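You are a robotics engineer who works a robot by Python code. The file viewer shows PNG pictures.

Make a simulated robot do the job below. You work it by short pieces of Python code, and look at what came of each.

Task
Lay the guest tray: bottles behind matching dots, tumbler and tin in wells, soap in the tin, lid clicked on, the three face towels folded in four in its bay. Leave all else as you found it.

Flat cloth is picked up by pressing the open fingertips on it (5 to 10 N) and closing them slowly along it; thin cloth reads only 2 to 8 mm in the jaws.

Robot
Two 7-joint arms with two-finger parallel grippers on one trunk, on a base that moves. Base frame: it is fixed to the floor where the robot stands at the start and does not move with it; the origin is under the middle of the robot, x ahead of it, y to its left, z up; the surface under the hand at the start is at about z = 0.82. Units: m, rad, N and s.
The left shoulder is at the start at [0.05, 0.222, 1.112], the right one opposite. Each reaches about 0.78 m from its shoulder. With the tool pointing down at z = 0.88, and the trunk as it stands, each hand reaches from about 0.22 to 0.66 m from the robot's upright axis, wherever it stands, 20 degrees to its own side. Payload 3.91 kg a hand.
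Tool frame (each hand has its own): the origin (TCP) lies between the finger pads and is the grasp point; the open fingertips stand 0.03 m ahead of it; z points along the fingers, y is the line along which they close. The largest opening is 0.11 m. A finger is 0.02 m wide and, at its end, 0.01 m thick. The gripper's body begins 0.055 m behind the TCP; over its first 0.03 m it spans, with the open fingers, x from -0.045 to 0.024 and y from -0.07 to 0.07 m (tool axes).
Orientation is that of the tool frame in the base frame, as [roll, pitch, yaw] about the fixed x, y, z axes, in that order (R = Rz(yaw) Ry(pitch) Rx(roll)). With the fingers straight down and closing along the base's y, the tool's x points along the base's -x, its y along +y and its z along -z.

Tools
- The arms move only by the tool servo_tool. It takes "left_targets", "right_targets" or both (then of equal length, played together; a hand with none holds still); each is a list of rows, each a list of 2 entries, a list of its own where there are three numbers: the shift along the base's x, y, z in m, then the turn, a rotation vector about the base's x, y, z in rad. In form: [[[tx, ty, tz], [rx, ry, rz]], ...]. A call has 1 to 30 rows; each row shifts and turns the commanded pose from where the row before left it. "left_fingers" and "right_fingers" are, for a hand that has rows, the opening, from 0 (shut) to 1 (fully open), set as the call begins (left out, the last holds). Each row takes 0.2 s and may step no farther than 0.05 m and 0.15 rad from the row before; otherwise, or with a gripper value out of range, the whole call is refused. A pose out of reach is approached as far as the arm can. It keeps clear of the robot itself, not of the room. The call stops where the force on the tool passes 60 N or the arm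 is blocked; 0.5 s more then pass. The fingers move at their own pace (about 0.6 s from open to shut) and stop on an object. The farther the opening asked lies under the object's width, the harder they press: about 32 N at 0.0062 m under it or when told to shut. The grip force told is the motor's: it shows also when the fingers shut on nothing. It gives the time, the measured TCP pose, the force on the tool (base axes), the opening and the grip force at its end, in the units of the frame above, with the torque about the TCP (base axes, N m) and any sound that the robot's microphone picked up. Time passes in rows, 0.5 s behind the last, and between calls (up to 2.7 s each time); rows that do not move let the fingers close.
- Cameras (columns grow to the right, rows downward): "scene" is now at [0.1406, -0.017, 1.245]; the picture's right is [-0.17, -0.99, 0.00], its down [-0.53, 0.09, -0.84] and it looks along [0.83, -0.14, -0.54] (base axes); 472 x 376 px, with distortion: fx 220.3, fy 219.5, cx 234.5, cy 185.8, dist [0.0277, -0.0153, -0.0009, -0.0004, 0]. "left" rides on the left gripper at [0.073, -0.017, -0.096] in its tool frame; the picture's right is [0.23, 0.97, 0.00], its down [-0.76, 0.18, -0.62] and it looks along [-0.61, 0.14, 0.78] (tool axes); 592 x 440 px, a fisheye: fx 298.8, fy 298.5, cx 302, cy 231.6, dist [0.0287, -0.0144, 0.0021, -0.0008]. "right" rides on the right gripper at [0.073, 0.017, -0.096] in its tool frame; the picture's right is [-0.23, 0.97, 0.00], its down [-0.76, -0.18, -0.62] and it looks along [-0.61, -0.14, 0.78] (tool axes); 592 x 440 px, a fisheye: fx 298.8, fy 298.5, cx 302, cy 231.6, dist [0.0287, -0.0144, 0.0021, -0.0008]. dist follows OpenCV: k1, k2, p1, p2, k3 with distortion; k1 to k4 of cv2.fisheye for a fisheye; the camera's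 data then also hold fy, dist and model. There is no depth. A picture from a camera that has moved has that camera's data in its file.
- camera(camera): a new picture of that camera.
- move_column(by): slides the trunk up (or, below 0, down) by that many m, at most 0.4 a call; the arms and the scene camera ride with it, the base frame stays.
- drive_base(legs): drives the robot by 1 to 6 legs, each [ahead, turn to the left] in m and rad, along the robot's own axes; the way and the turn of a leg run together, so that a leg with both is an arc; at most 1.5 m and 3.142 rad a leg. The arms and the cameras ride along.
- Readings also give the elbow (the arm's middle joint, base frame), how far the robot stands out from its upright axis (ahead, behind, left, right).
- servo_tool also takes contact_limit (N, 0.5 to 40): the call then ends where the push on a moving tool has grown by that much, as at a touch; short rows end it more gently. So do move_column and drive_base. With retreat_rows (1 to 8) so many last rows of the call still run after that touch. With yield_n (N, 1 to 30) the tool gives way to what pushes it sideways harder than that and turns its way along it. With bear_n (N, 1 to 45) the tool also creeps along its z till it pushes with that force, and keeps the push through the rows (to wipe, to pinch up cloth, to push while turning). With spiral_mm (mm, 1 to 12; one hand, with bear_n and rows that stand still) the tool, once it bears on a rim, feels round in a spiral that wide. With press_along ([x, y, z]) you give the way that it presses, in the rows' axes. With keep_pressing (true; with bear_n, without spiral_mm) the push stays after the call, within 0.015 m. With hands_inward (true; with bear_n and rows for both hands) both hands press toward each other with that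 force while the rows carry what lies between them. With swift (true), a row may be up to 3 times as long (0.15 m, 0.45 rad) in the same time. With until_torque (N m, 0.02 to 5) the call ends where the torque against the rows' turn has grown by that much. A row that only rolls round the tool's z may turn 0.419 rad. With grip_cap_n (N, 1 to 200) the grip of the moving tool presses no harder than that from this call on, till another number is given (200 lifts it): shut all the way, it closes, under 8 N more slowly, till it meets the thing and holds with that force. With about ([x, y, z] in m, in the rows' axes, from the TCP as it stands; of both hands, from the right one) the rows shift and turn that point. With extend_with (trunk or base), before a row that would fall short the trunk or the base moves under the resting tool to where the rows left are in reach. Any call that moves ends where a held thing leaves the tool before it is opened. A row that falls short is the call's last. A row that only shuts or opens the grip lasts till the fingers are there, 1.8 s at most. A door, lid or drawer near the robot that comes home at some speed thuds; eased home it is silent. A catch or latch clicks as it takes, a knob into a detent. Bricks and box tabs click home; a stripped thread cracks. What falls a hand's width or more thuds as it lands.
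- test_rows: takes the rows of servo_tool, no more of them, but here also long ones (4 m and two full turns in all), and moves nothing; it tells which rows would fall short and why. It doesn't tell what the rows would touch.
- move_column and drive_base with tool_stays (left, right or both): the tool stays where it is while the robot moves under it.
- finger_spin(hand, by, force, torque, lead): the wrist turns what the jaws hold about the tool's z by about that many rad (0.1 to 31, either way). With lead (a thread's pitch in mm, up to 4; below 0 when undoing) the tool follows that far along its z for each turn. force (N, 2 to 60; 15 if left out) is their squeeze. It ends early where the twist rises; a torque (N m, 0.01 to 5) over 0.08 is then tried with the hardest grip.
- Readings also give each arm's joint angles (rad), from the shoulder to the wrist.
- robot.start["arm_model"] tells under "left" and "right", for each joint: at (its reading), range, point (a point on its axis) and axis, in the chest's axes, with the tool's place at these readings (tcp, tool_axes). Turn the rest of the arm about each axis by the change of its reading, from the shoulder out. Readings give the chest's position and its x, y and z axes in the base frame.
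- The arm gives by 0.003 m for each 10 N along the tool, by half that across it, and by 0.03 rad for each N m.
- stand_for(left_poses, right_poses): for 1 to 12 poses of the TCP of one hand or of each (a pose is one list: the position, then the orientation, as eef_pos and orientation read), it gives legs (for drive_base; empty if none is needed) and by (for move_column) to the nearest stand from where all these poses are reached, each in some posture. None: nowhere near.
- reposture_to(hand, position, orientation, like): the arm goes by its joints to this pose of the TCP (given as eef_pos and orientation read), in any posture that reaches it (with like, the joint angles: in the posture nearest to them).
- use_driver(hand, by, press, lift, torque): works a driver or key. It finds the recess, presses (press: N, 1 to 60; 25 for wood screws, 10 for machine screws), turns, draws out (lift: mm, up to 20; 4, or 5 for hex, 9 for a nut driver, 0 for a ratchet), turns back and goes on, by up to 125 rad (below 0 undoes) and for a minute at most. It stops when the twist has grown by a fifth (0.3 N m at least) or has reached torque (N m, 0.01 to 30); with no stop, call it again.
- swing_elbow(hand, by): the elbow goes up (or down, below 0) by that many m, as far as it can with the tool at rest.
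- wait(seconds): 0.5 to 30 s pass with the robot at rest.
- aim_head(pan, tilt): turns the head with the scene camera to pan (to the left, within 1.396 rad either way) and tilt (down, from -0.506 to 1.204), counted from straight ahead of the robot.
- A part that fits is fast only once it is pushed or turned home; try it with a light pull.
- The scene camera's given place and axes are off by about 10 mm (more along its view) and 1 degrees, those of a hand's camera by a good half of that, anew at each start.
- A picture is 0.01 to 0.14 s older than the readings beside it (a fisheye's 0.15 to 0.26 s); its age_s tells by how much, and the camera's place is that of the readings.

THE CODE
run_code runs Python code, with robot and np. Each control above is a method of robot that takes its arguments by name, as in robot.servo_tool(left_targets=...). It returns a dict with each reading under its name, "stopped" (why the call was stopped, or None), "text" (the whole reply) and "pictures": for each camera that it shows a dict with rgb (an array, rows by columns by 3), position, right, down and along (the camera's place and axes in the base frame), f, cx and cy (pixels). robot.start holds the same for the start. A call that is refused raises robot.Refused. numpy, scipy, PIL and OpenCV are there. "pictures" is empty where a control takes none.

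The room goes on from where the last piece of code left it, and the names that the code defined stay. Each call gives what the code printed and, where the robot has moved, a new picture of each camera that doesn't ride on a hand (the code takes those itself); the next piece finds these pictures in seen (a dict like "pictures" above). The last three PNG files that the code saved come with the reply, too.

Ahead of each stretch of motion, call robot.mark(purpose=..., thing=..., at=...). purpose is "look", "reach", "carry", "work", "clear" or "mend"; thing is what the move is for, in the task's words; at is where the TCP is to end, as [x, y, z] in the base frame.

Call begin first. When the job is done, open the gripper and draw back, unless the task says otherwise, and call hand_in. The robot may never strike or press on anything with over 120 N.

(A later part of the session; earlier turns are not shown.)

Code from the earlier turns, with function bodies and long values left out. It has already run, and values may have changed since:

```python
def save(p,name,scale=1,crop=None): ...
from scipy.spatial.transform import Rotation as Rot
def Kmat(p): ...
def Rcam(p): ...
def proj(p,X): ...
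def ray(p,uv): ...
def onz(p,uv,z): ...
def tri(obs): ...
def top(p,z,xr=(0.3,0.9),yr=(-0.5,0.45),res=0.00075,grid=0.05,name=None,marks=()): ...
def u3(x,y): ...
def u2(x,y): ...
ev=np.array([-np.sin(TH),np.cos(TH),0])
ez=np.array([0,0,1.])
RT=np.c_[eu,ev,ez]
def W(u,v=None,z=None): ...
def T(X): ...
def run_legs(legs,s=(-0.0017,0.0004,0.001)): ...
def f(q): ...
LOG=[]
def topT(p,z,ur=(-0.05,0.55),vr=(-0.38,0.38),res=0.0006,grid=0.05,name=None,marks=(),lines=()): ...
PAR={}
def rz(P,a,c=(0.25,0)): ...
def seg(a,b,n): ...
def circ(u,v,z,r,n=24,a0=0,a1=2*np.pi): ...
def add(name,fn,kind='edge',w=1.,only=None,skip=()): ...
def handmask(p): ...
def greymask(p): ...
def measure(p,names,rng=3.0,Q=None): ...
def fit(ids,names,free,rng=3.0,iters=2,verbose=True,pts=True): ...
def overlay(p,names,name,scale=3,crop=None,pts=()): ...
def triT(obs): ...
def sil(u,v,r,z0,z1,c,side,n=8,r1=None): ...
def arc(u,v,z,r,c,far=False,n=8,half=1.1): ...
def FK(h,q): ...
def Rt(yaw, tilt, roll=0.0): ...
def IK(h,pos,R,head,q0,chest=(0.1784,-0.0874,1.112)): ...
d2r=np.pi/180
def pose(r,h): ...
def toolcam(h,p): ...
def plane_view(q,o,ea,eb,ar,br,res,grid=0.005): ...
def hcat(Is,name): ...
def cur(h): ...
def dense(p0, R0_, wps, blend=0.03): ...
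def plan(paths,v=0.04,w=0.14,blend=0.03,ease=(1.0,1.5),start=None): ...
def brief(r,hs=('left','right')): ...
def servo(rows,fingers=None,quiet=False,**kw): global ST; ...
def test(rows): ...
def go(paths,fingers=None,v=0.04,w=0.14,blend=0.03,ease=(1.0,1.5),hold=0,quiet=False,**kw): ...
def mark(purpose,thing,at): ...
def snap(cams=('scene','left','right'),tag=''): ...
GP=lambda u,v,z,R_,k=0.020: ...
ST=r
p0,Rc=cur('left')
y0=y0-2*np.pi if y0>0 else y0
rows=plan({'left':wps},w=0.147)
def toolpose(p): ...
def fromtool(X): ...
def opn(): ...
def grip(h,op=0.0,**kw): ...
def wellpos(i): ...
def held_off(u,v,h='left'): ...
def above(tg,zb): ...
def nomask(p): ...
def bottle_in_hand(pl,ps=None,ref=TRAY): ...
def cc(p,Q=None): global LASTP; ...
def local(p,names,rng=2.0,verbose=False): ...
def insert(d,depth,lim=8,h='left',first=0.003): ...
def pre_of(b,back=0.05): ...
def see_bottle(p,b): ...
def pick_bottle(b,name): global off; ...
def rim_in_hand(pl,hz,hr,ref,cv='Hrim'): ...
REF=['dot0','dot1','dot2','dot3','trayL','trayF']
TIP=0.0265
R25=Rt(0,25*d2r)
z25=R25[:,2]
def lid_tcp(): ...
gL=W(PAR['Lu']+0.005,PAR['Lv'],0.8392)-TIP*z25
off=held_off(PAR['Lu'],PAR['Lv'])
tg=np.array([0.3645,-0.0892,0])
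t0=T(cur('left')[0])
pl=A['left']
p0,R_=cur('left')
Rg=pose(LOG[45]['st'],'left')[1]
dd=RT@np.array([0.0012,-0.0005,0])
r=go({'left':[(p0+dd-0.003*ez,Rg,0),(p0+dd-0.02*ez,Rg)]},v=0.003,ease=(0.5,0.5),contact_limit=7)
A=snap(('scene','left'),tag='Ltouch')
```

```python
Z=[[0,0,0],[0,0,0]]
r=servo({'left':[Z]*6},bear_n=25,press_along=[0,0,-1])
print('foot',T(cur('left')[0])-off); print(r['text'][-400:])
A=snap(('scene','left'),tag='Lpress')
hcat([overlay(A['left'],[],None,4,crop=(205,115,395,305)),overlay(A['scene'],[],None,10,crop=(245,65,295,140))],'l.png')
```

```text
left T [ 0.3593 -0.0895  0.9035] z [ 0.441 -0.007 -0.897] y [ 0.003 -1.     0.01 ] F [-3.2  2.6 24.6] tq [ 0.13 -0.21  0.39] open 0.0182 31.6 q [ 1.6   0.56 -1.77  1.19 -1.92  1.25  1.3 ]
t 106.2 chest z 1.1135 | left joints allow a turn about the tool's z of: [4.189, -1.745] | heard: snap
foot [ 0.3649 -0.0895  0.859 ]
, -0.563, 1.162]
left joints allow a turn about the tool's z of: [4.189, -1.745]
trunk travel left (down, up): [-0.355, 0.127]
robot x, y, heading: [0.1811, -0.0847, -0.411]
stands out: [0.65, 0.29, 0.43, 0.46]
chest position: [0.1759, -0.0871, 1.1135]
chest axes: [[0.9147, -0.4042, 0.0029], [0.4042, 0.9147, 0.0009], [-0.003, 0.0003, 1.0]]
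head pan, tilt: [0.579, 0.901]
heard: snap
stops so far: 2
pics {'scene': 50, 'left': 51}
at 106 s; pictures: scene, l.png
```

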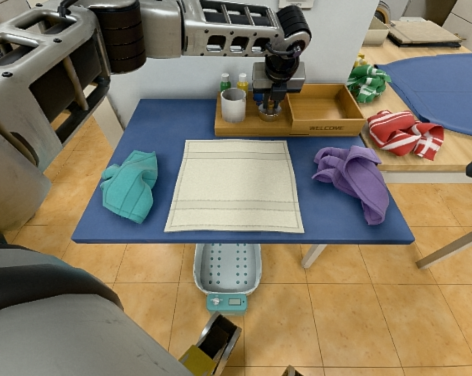

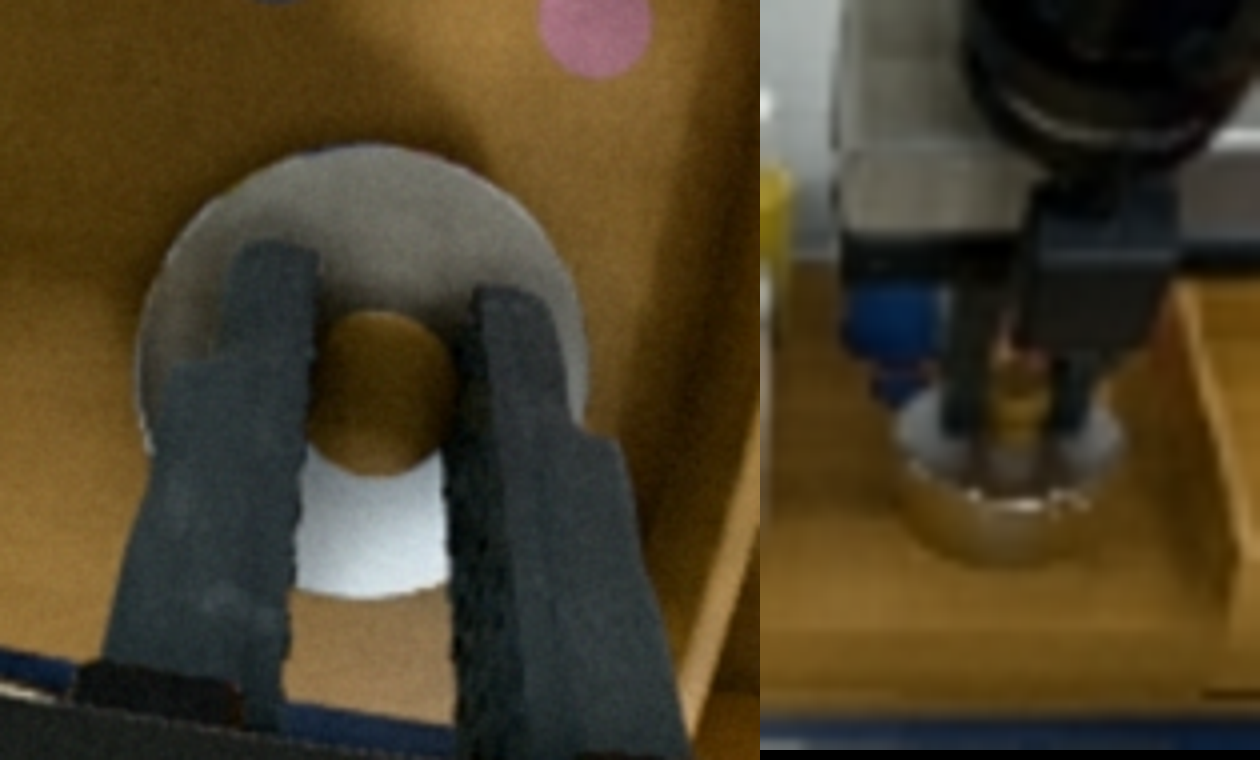

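```python
rc=robot.camera(camera='scene'); print([k for k in rc]); print(rc['text'][:300])
mark('work','lid',cur('left')[0]+0.012*ez)
r=servo({'left':[[[0,0,0.004],[0,0,0]]]*4})
print('foot',T(cur('left')[0])-off)
A=snap(('scene','left'),tag='Lpull')
hcat([overlay(LOG[46],[],None,10,crop=(245,65,295,140)),overlay(A['scene'],[],None,10,crop=(245,65,295,140)),overlay(LOG[50],[],None,10,crop=(245,65,295,140))],'l.png')
```

```text
['stopped', 'text', 'taken', 'pictures']
taken
left T [ 0.3602 -0.089   0.904 ] z [ 0.426 -0.002 -0.905] y [ 0.002 -1.     0.003] F [-0.5 -1.3  0.7] tq [0.08 0.05 0.3 ] open 0.0182 32.1 q [ 1.61  0.56 -1.77  1.18 -1.9   1.27  1.29]
t 107.4 chest z 1.113 | left joints allow a turn about the tool's z of: [4.189, -1.745]
foot [ 0.3658 -0.089   0.8595]
pics {'scene': 52, 'left': 53}
at 107 s; pictures: scene, l.png
```

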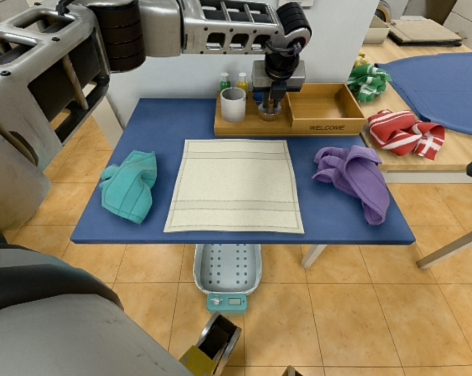

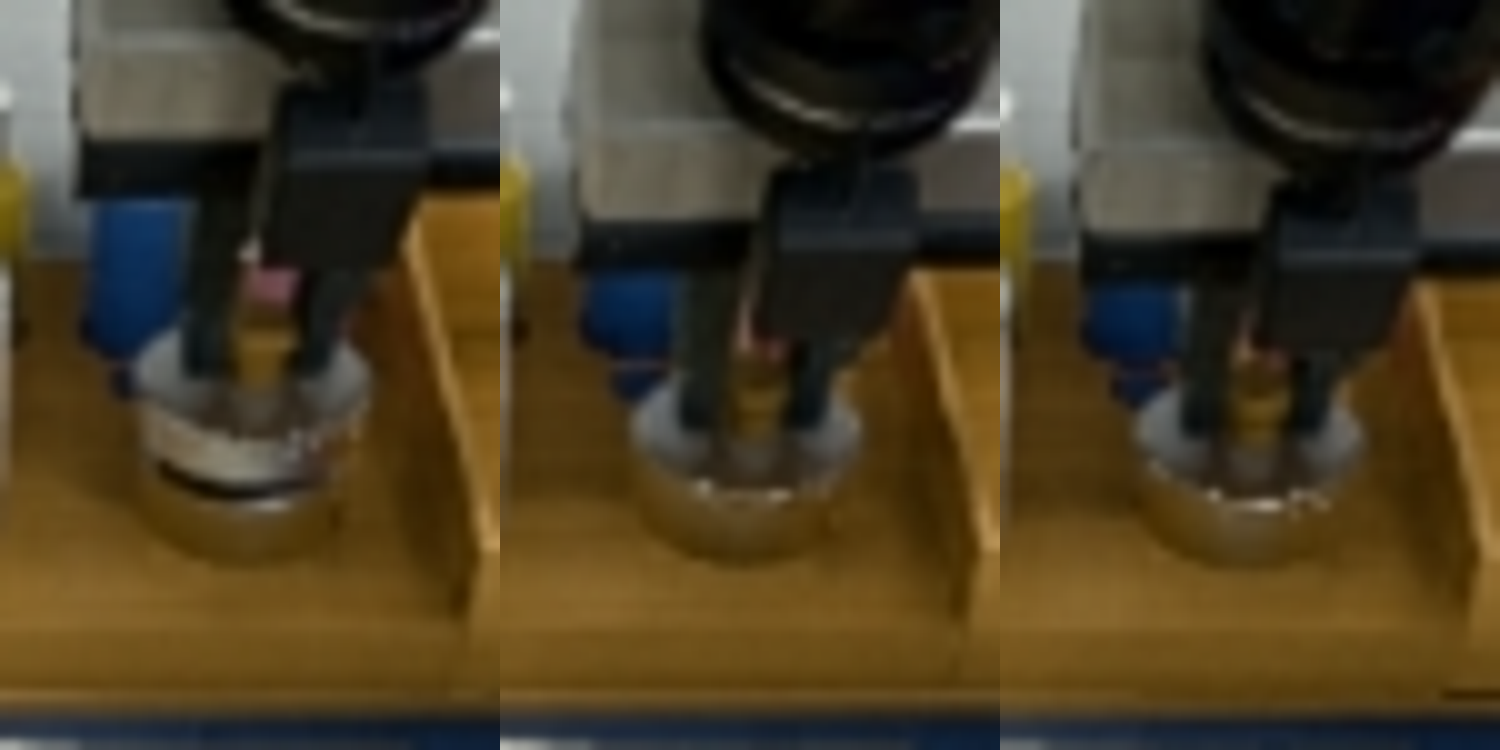

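```python
r=servo({'left':[[[0,0,0.004],[0,0,0]]]*3})
print('foot',T(cur('left')[0])-off)
A=snap(('scene','left'),tag='Lpull')
hcat([overlay(LOG[46],[],None,10,crop=(245,65,295,140)),overlay(LOG[48],[],None,10,crop=(245,65,295,140)),overlay(A['scene'],[],None,10,crop=(245,65,295,140))],'l.png')
```

```text
left T [ 0.3602 -0.0897  0.9153] z [ 0.426 -0.    -0.905] y [ 0.002 -1.     0.001] F [-0.4  0.4 -1.2] tq [-0.13  0.03  0.08] open 0.0182 32.2 q [ 1.62  0.56 -1.76  1.18 -1.89  1.29  1.28]
t 108.4 chest z 1.1133 | left joints allow a turn about the tool's z of: [4.189, -1.745]
foot [ 0.3658 -0.0897  0.8708]
pics {'scene': 54, 'left': 55}
at 108 s; pictures: scene, l.png
```

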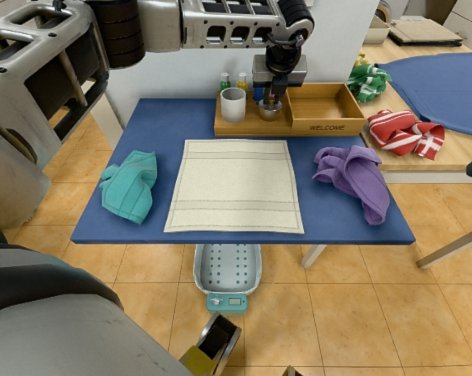

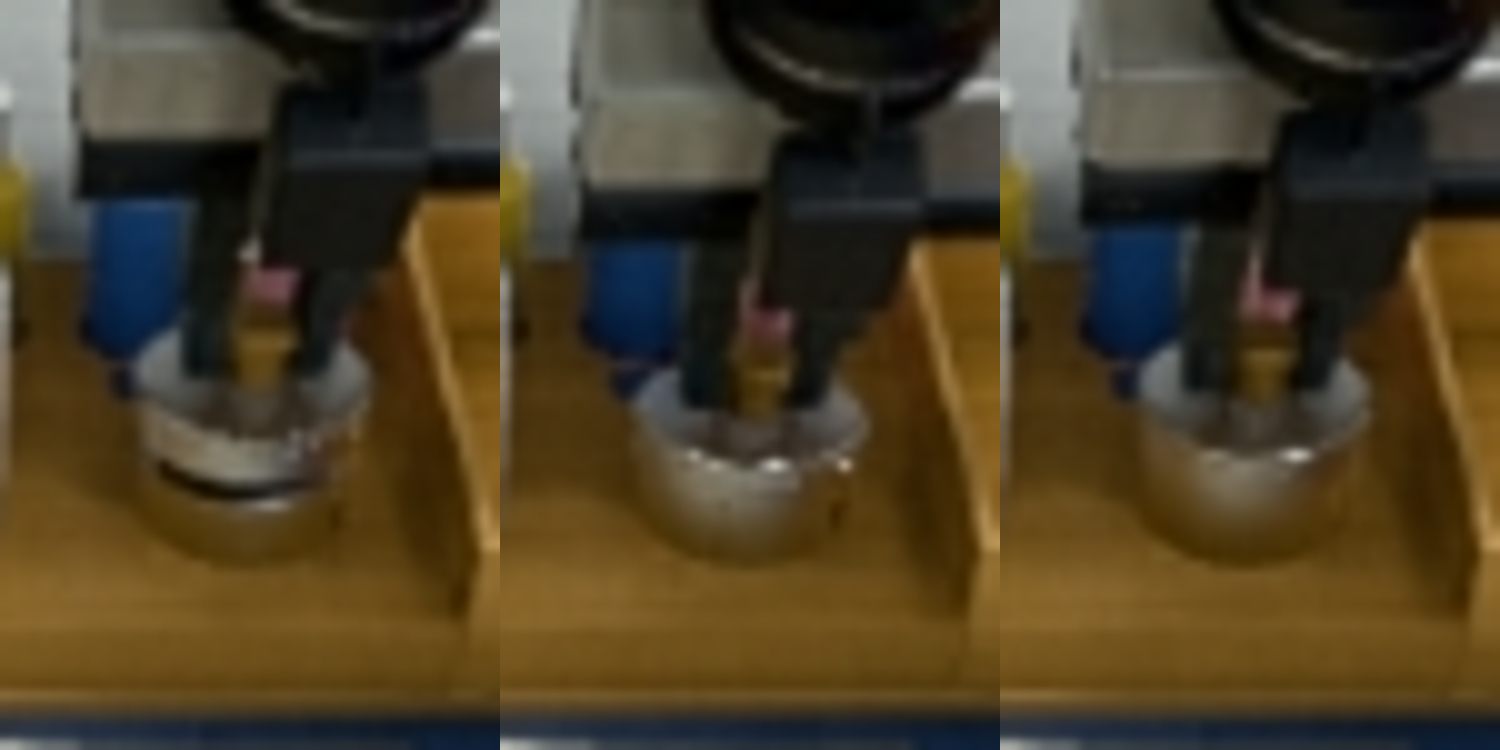

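```python
r=servo({'left':[[[0,0,0.003],[0,0,0]]]*2})
print('foot',T(cur('left')[0])-off)
A=snap(('scene',),tag='Lpull')
hcat([overlay(LOG[46],[],None,10,crop=(245,65,295,140)),overlay(A['scene'],[],None,10,crop=(245,65,295,140))],'l.png')
```

```text
left T [ 0.36   -0.0891  0.9222] z [ 0.426  0.002 -0.905] y [ 0.004 -1.    -0.   ] F [ 0.2 -0.2 -1.6] tq [ 0.18 -0.05  0.26] open 0.0182 32.1 q [ 1.64  0.56 -1.76  1.19 -1.89  1.3   1.27]
t 109.3 chest z 1.1133 | left joints allow a turn about the tool's z of: [4.189, -1.745]
foot [ 0.3656 -0.0891  0.8777]
pics {'scene': 56}
at 109 s; pictures: scene, l.png
```

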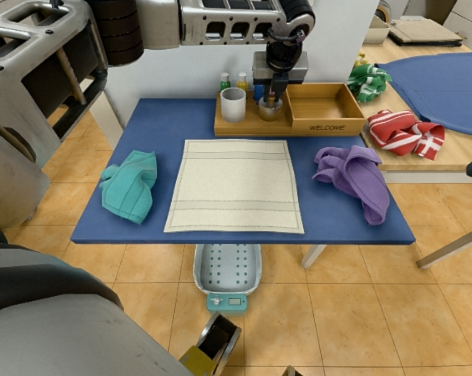

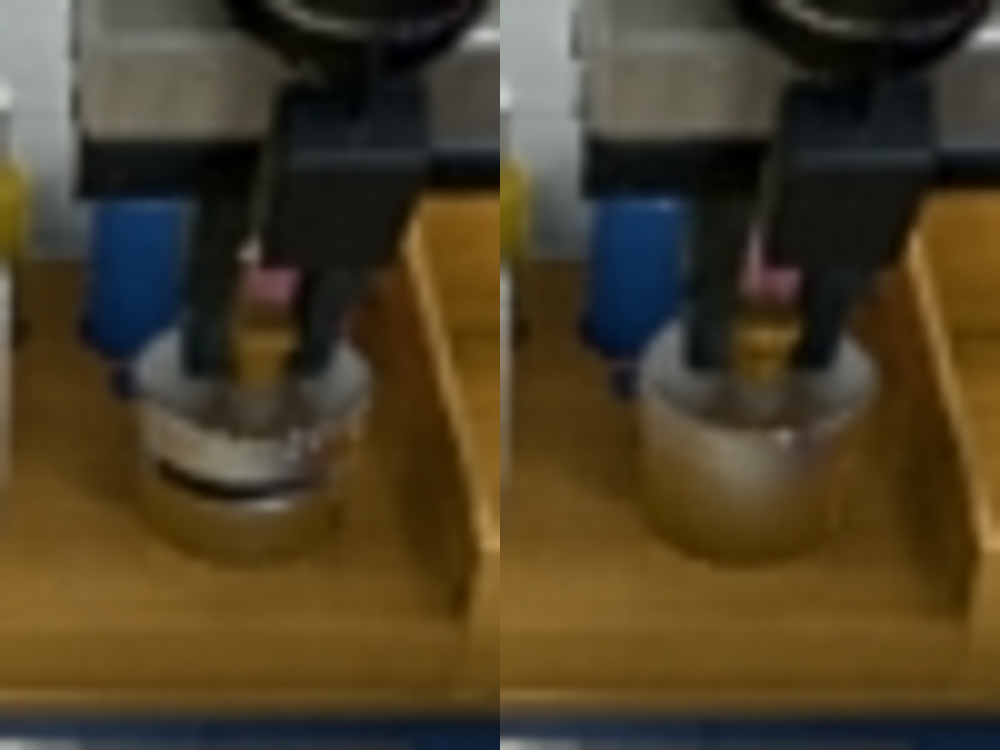

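```python
p0,R_=cur('left')
mark('carry','tin with lid',p0-0.019*ez)
r=go({'left':[(p0-0.024*ez,R_)]},v=0.005,ease=(0.5,0.5),contact_limit=6)
foot=T(cur('left')[0])-off; print('foot',foot); assert foot[2]<0.8615
p0,_=cur('left')
AX=np.array([ST['chest position'][0],ST['chest position'][1],0]); Rb=Rot.from_euler('z',-0.565).as_matrix()
pend=AX+Rb@(W(0.26,0.11,0.98)-AX); Rend=Rb@Rt(0,5*d2r)
mark('clear','lid',pend)
grip('left',0.05,quiet=True)
go({'left':[(p0-0.06*z25,R25,0.03),(pend,Rend)]},v=0.04)
mark('reach','cream face towel',W(0.26,0.11,0.98))
r=robot.drive_base(legs=[[0.0,0.565]]); ST=r; print(r['robot x, y, heading'],r['stopped'])
r=robot.aim_head(pan=0.0,tilt=0.9); ST=r; brief(r)
A=snap(tag='square')
overlay(A['scene'],[],'s.png',3); overlay(A['left'],[],'l.png',2)
```

```text
left T [ 0.3603 -0.0891  0.904 ] z [ 0.428  0.    -0.904] y [ 0.003 -1.     0.001] F [-0.2 -0.8  0.1] tq [-0.1  -0.03  0.31] open 0.0182 32.1 q [ 1.6   0.56 -1.76  1.18 -1.91  1.27  1.29]
t 111.2 chest z 1.1132 | left joints allow a turn about the tool's z of: [4.189, -1.745] | stopped in row 6 (left hand): the force on the tool changed by as much as was asked; the commanded pose now lies on the row's line, as far along as the tool got
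foot [ 0.3659 -0.0891  0.8595]
left T [ 0.2129 -0.2056  0.9794] z [ 0.073 -0.045 -0.996] y [-0.536 -0.844 -0.002] F [-2.  -0.6 -1.6] tq [-0.01 -0.38 -0.01] open 0.0502 0.1 q [ 1.69  0.27 -1.59  1.1  -1.54  1.58  0.84]
t 113.8 chest z 1.1133 | left joints allow a turn about the tool's z of: [3.84, -2.094]
[0.1742, -0.0887, 0.143] None
left T [0.2598 0.1084 0.9797] z [ 0.086  0.001 -0.996] y [-0.004 -1.    -0.002] F [-0.7 -0.6 -0.1] tq [-0.03 -0.24  0.01] open 0.0502 0.0 q [ 1.69  0.27 -1.59  1.09 -1.54  1.58  0.83]
right T [ 0.1638 -0.1452  1.0114] z [ 0.  0. -1.] y [0.014 1.    0.   ] F [ 1.4 -0.2 -0.5] tq [0.04 0.39 0.01] open 0.11 0.1 q [ 1.77  0.67 -1.56  1.61 -1.41  1.7  -2.19]
t 117.5 chest z 1.1133 | 
pics {'scene': 57, 'left': 58, 'right': 59}
at 117 s; pictures: scene, s.png, l.png
```

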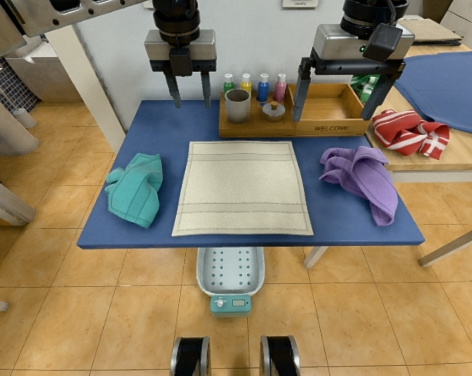

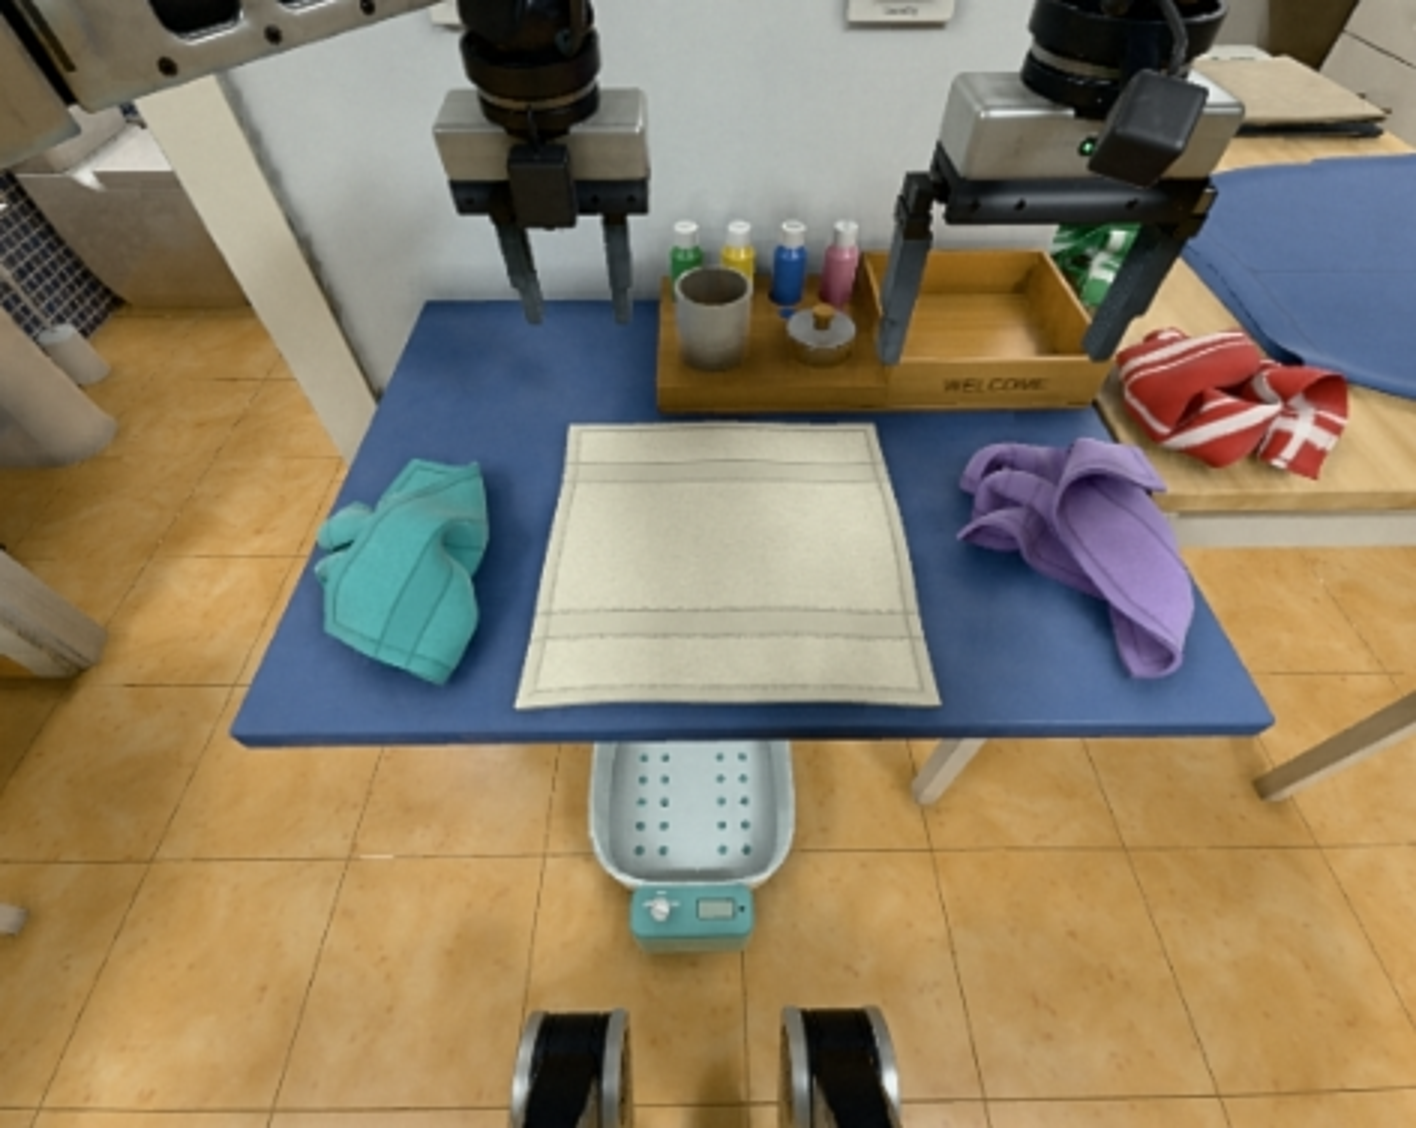

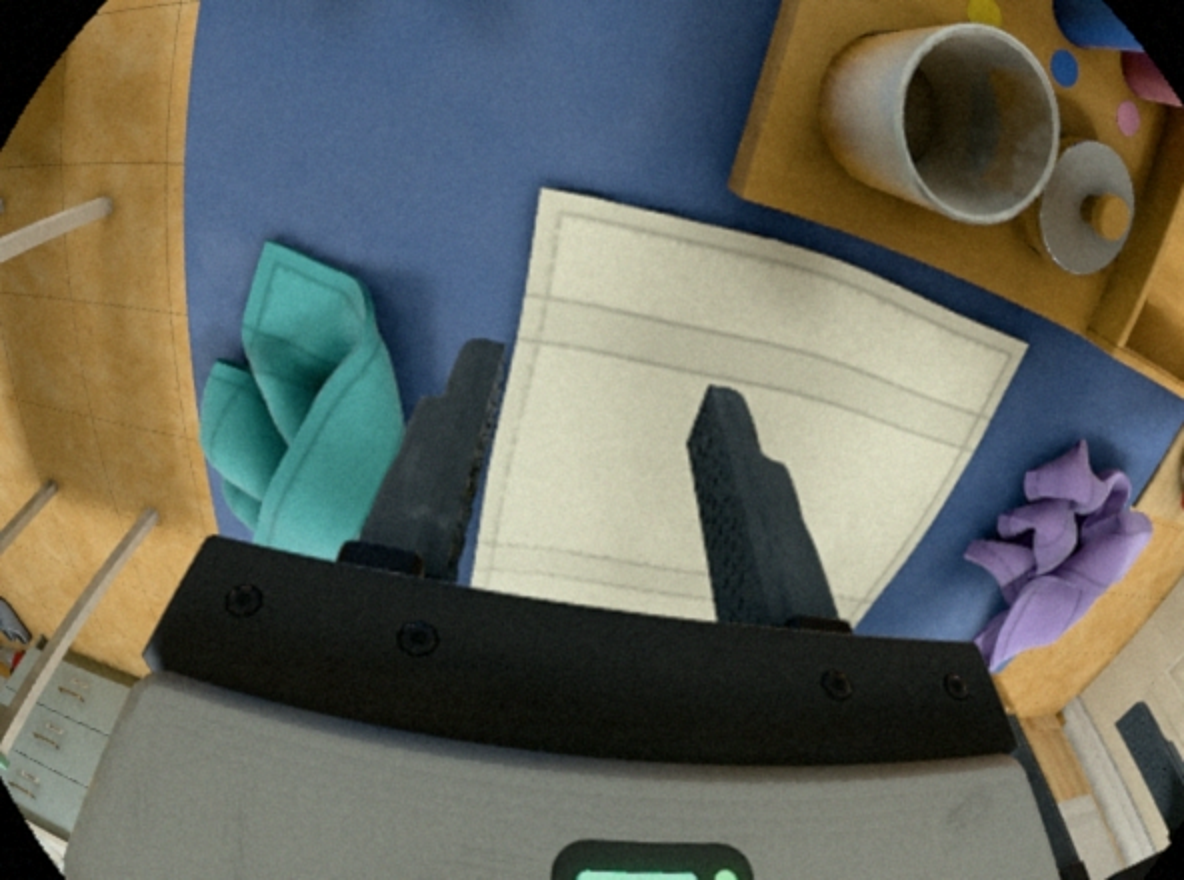

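```python
def TV(p,z=0.822,name='t.png',ur=(-0.04,0.36),vr=(-0.36,0.36),res=0.00055,**k): return topT(cc(p),z,ur=ur,vr=vr,res=res,name=name,**k)
TV(A['scene'])
ZT=0.8195
def tipP(u,v,z,R_): return W(u,v,z)-TIP*R_[:,2]
RV=Rt(-0.012,0)
pL=tipP(0.279,0.105,0.845,RV); pR=tipP(0.279,-0.099,0.845,RV)
def arm_try(h,X,R_):
    q0=np.array([1.7,0.5,-1.6,1.3,-1.6,1.4,1.0]); q,e,e2=IK(h,X,R_,0.143,q0,ST['chest position']); return q.round(2),round(e,4)
for t in (30,45,55):
    R_=Rt(0,t*d2r)
    print(t,robot.stand_for(left_poses=[[tipP(0.04,0.085,0.84,R_).tolist(),Rot.from_matrix(R_).as_euler('xyz').tolist()]],right_poses=[[tipP(0.04,-0.08,0.84,R_).tolist(),Rot.from_matrix(R_).as_euler('xyz').tolist()]])['text'])
p0,Rc=cur('right'); y0=np.arctan2((Rc[:,0]@RT)[1],(Rc[:,0]@RT)[0]); y0=y0+2*np.pi if y0<0 else y0; print(y0)
pl0,Rl0=cur('left')
ss=np.linspace(0,1,9)[1:]
wR=[(p0+(pR-p0)*np.array([s,s,s**3]),Rt((y0+0.012)*(1-min(1,s/0.875))-0.012,0)) for s in ss]
wL=[(pl0+(pL-pl0)*max(0,(s-0.5)*2),Rt(-0.012,5*d2r*(1-s))) for s in ss]
rows=plan({'left':wL,'right':wR},w=0.147,v=0.03); test(rows)
print([T(w[0]).round(3).tolist() for w in wR])
```

```text
Traceback (most recent call last):
  File "code49", line 12, in <module>
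    print(t,robot.stand_for(left_poses=[[tipP(0.04,0.085,0.84,R_).tolist(),Rot.from_matrix(R_).as_euler('xyz').tolist()]],right_poses=[[tipP(0.04,-0.08,0.84,R_).tolist(),Rot.from_matrix(R_).as_euler('xyz').tolist()]])['text'])
            ~~~~~~~~~~~~~~~^^^^^^^^^^^^^^^^^^^^^^^^^^^^^^^^^^^^^^^^^^^^^^^^^^^^^^^^^^^^^^^^^^^^^^^^^^^^^^^^^^^^^^^^^^^^^^^^^^^^^^^^^^^^^^^^^^^^^^^^^^^^^^^^^^^^^^^^^^^^^^^^^^^^^^^^^^^^^^^^^^^^^^^^^^^^^^^^^^^^^^^^^^^^^^
Refused: a pose must be a list of 6 entries
at 117 s; pictures: t.png
```

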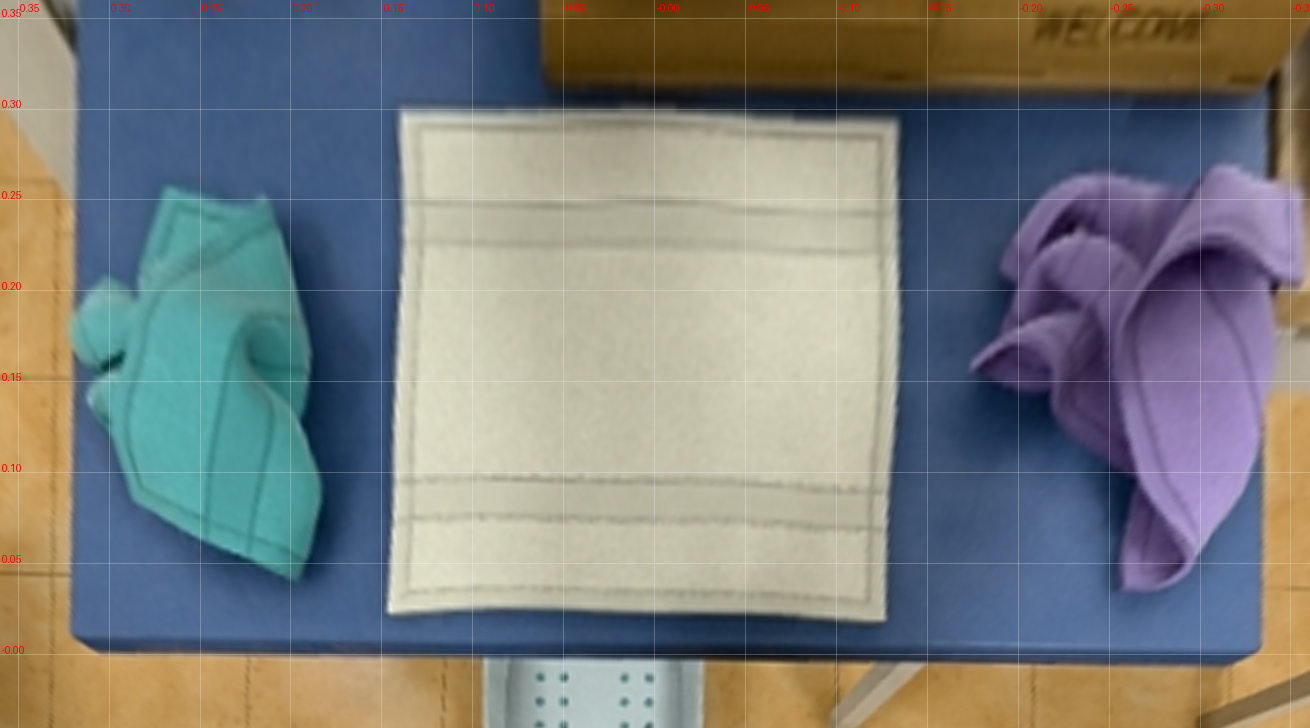

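```python
def p6(X,R_): return [float(x) for x in X]+[float(x) for x in Rot.from_matrix(R_).as_euler('xyz')]
for t in (30,45,55):
    R_=Rt(0,t*d2r)
    print(t,robot.stand_for(left_poses=[p6(tipP(0.04,0.085,0.84,R_),R_)],right_poses=[p6(tipP(0.04,-0.08,0.84,R_),R_)])['text'])
pL=tipP(0.281,0.105,0.845,RV); pR=tipP(0.278,-0.099,0.845,RV)
p0,Rc=cur('right'); y0=np.arctan2((Rc[:,0]@RT)[1],(Rc[:,0]@RT)[0]); y0=y0+2*np.pi if y0<0 else y0; print(y0)
pl0,Rl0=cur('left')
ss=np.linspace(0,1,9)[1:]
wR=[(p0+RT@(T(pR)-T(p0))*0+RT@((T(pR)-T(p0))*np.array([s,s,s**3])),Rt((y0+0.012)*(1-min(1,s/0.875))-0.012,0)) for s in ss]
wL=[(pl0+(pL-pl0)*max(0,(s-0.5)*2),Rt(-0.012,5*d2r*(1-s))) for s in ss]
rows=plan({'left':wL,'right':wR},w=0.147,v=0.03); test(rows)
print([T(w[0]).round(3).tolist() for w in wR])
```

```text
30 legs: []
by: 0.0
45 legs: []
by: 0.0
55 legs: []
by: 0.0
3.127185307179586
test 25 rows: every row is in reach
[[0.178, -0.139, 1.011], [0.192, -0.134, 1.009], [0.207, -0.128, 1.004], [0.221, -0.122, 0.994], [0.235, -0.116, 0.977], [0.249, -0.111, 0.952], [0.264, -0.105, 0.918], [0.278, -0.099, 0.871]]
at 117 s; pictures: scene
```

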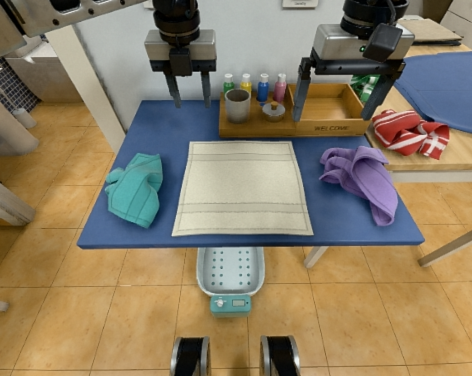

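```python
pL=tipP(0.281,0.105,0.830,RV); pR=tipP(0.278,-0.099,0.830,RV)
wR=[(p0+RT@((T(pR+0.02*ez)-T(p0))*np.array([min(1,s/0.9),min(1,s/0.9),s**3])),Rt((y0+0.012)*(1-min(1,s/0.875))-0.012,0)) for s in ss]+[(pR,RV)]
wL=[(pl0+(pL+0.02*ez-pl0)*max(0,(s-0.5)*2),Rt(-0.012,5*d2r*(1-s))) for s in ss]+[(pL,RV)]
mark('reach','cream face towel',pR)
go({'left':wL,'right':wR},fingers={'left':0.046,'right':0.046},w=0.147,v=0.03,ease=(1,2))
r=servo({'left':[Z]*3,'right':[Z]*3},bear_n=7)
A=snap(tag='press1')
hcat([overlay(A['left'],[],None,2,crop=(130,80,480,330)),overlay(A['right'],[],None,2,crop=(130,80,480,330))],'l.png')
```

```text
left T [0.281  0.1049 0.8567] z [ 0.002 -0.    -1.   ] y [-0.013 -1.     0.   ] F [-0.4 -0.6  0.6] tq [-0.05 -0.14  0.25] open 0.0463 0.0 q [ 1.48  0.12 -1.64  0.76 -1.58  1.44  0.65]
right T [ 0.2778 -0.099   0.8562] z [-0.002  0.004 -1.   ] y [-0.01  -1.    -0.004] F [-1.  -0.1 -0.8] tq [ 0.1   0.   -0.04] open 0.0458 0.1 q [ 1.52  0.23 -1.75  0.86 -1.48  1.4   0.62]
t 122.9 chest z 1.113 | left joints allow a turn about the tool's z of: [3.491, -2.269] | right joints allow a turn about the tool's z of: [2.443, -3.491]
left T [0.2808 0.1049 0.8541] z [ 0.005 -0.002 -1.   ] y [-0.011 -1.     0.002] F [ 0.6 -1.   4.6] tq [ 0.13 -0.12  0.14] open 0.0463 0.1 q [ 1.47  0.11 -1.65  0.75 -1.58  1.44  0.64]
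right T [ 0.2778 -0.0989  0.8535] z [ 0.002  0.004 -1.   ] y [-0.011 -1.    -0.004] F [-3.5  0.5  8.2] tq [-0.09 -0.03 -0.05] open 0.0458 0.0 q [ 1.51  0.23 -1.75  0.85 -1.48  1.39  0.61]
t 123.7 chest z 1.1134 | left joints allow a turn about the tool's z of: [3.491, -2.269] | right joints allow a turn about the tool's z of: [2.443, -3.491]
pics {'scene': 60, 'left': 61, 'right': 62}
at 124 s; pictures: scene, l.png
```

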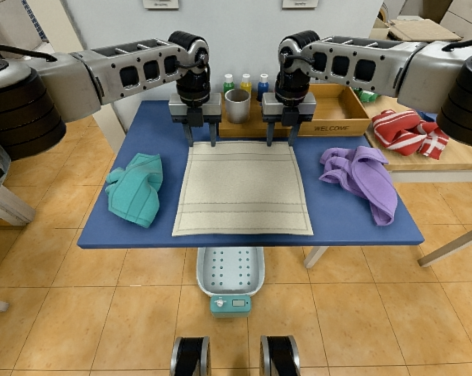

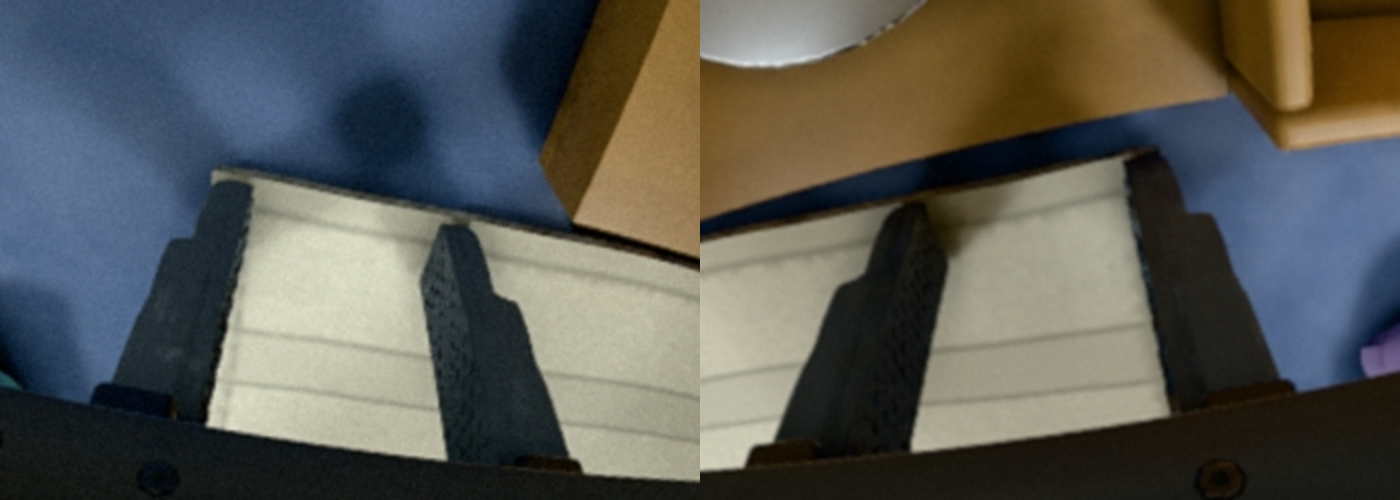

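```python
def row(d,r_=(0,0,0)): return [[float(x) for x in RT@np.array(d,float)],[float(x) for x in RT@np.array(r_,float)]]
mark('work','cream face towel',cur('right')[0]+0.018*ev)
r=servo({'left':[row((0,-0.0036,0))]*5+[Z]*2,'right':[row((0,0.0036,0))]*5+[Z]*2},fingers={'left':0,'right':0},bear_n=7,grip_cap_n=30)
A=snap(tag='pinch1')
hcat([overlay(A['left'],[],None,2,crop=(130,80,480,330)),overlay(A['right'],[],None,2,crop=(130,80,480,330))],'l.png')
overlay(A['scene'],[],'s.png',6,crop=(140,90,350,250))
```

```text
left T [0.2812 0.0872 0.8536] z [ 0.003  0.002 -1.   ] y [-0.01  -1.    -0.002] F [-2.7  0.9  8.1] tq [ 0.09 -0.13  0.19] open 0.0044 31.9 q [ 1.47  0.05 -1.64  0.69 -1.58  1.44  0.64]
right T [ 0.2781 -0.0819  0.8538] z [ 0.007 -0.    -1.   ] y [-0.013 -1.     0.   ] F [-0.8 -1.6  5.6] tq [-0.02 -0.12 -0.01] open 0.0044 26.7 q [ 1.51  0.19 -1.75  0.83 -1.48  1.39  0.64]
t 125.4 chest z 1.1131 | left joints allow a turn about the tool's z of: [3.491, -2.269] | right joints allow a turn about the tool's z of: [2.269, -3.491]
pics {'scene': 63, 'left': 64, 'right': 65}
at 125 s; pictures: scene, l.png, s.png
```

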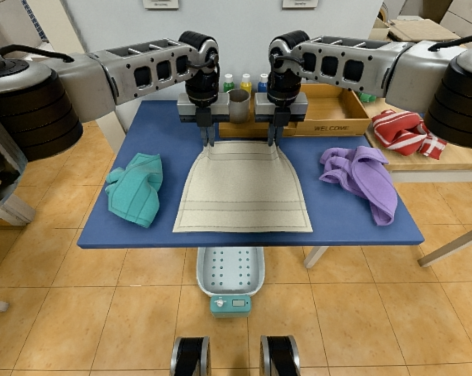

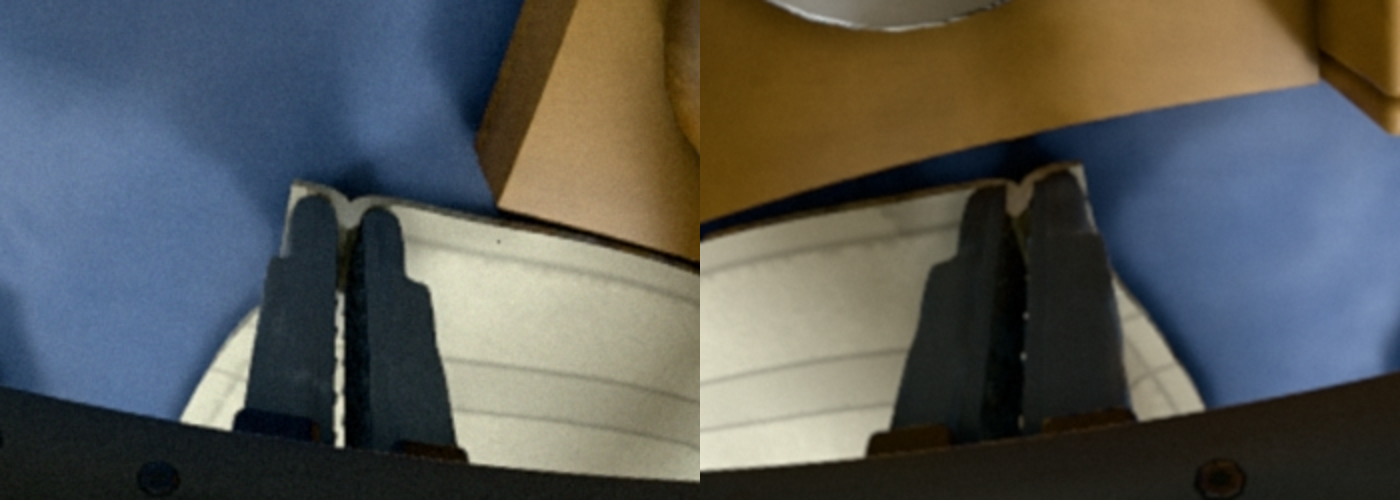

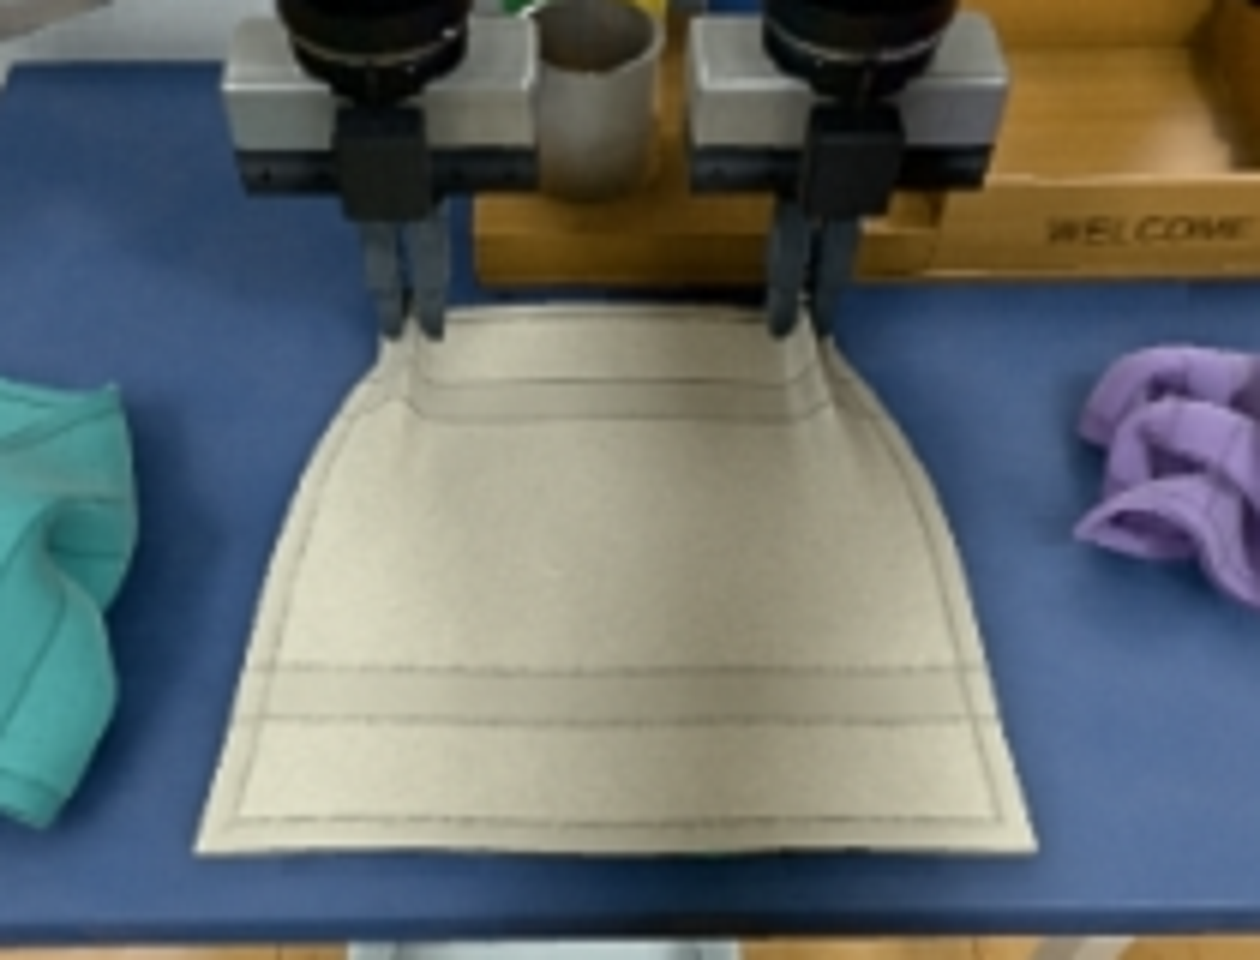

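```python
def tipT(h):
    p_,R_=cur(h); return T(p_+TIP*R_[:,2])
tL,tR=tipT('left'),tipT('right'); print(tL,tR)
def foldpath(t0,vend,a=0.12,b=0.10,th0=0,th1=150,tilt0=0,tilt1=50,dz=0.004,yaw=-0.012,n=8):
    out=[]
    for th in np.linspace(th0,th1,n+1)[1:]:
        R_=Rt(yaw,(tilt0+(tilt1-tilt0)*min(1,th/110))*d2r)
        out.append((tipP(t0[0]-a+a*np.cos(th*d2r),t0[1]+(vend-t0[1])*th/180,t0[2]+dz+b*np.sin(th*d2r),R_),R_))
    return out
paths={'left':foldpath(tL,tL[1]+0.008),'right':foldpath(tR,tR[1]+0.006)}
rows=plan(paths,v=0.022,w=0.1); t=test(rows)
if 'every row' in t['text']:
    mark('work','cream face towel',paths['right'][-1][0])
    r=servo(rows)
    A=snap(tag='fold1')
    hcat([overlay(A['left'],[],None,1.3),overlay(A['right'],[],None,1.3)],'l.png')
    overlay(A['scene'],[],'s.png',3); print(tipT('left'),tipT('right'))
```

```text
[0.2813 0.0873 0.8271] [ 0.2783 -0.0819  0.8273]
test 16 rows: right hand would fall short: row 15 (row 15: joint 4 at its end (1 is at the shoulder); short by 0.02 m and 0.0 rad; the last pose is in reach with the trunk moved by 0.05 m; with extend_with the robot looks for a place from which the rows are in reach)
at 125 s; pictures: scene
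```

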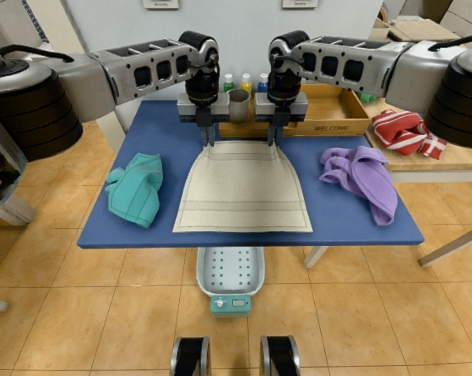

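```python
paths={'left':foldpath(tL,tL[1]+0.008,tilt1=36,th1=152),'right':foldpath(tR,tR[1]+0.006,tilt1=36,th1=152)}
rows=plan(paths,v=0.022,w=0.1); t=test(rows)
if 'every row' in t['text']:
    mark('work','cream face towel',paths['right'][-1][0])
    r=servo(rows)
    A=snap(tag='fold1')
    hcat([overlay(A['left'],[],None,1.3),overlay(A['right'],[],None,1.3)],'l.png')
    overlay(A['scene'],[],'s.png',3); print(tipT('left'),tipT('right'))
```

```text
test 16 rows: every row is in reach
left T [0.0403 0.0936 0.8953] z [ 0.582 -0.009 -0.813] y [-0.014 -1.     0.001] F [-0.6  0.2  1. ] tq [-0.09  0.16  0.34] open 0.0044 32.1 q [ 1.57  0.45 -1.87  2.4  -2.36  1.63  2.01]
right T [ 0.036  -0.0751  0.8954] z [ 0.581 -0.005 -0.814] y [-0.01 -1.   -0.  ] F [-0.5 -2.3  1.1] tq [0.34 0.31 0.23] open 0.0044 26.4 q [ 1.66  0.58 -1.96  2.48 -2.38  1.55  2.  ]
t 129.1 chest z 1.1159 | left joints allow a turn about the tool's z of: [4.363, -1.571] | right joints allow a turn about the tool's z of: [1.745, -5.585]
pics {'scene': 66, 'left': 67, 'right': 68}
[0.0558 0.0934 0.8737] [ 0.0514 -0.0752  0.8738]
at 129 s; pictures: scene, l.png, s.png
```

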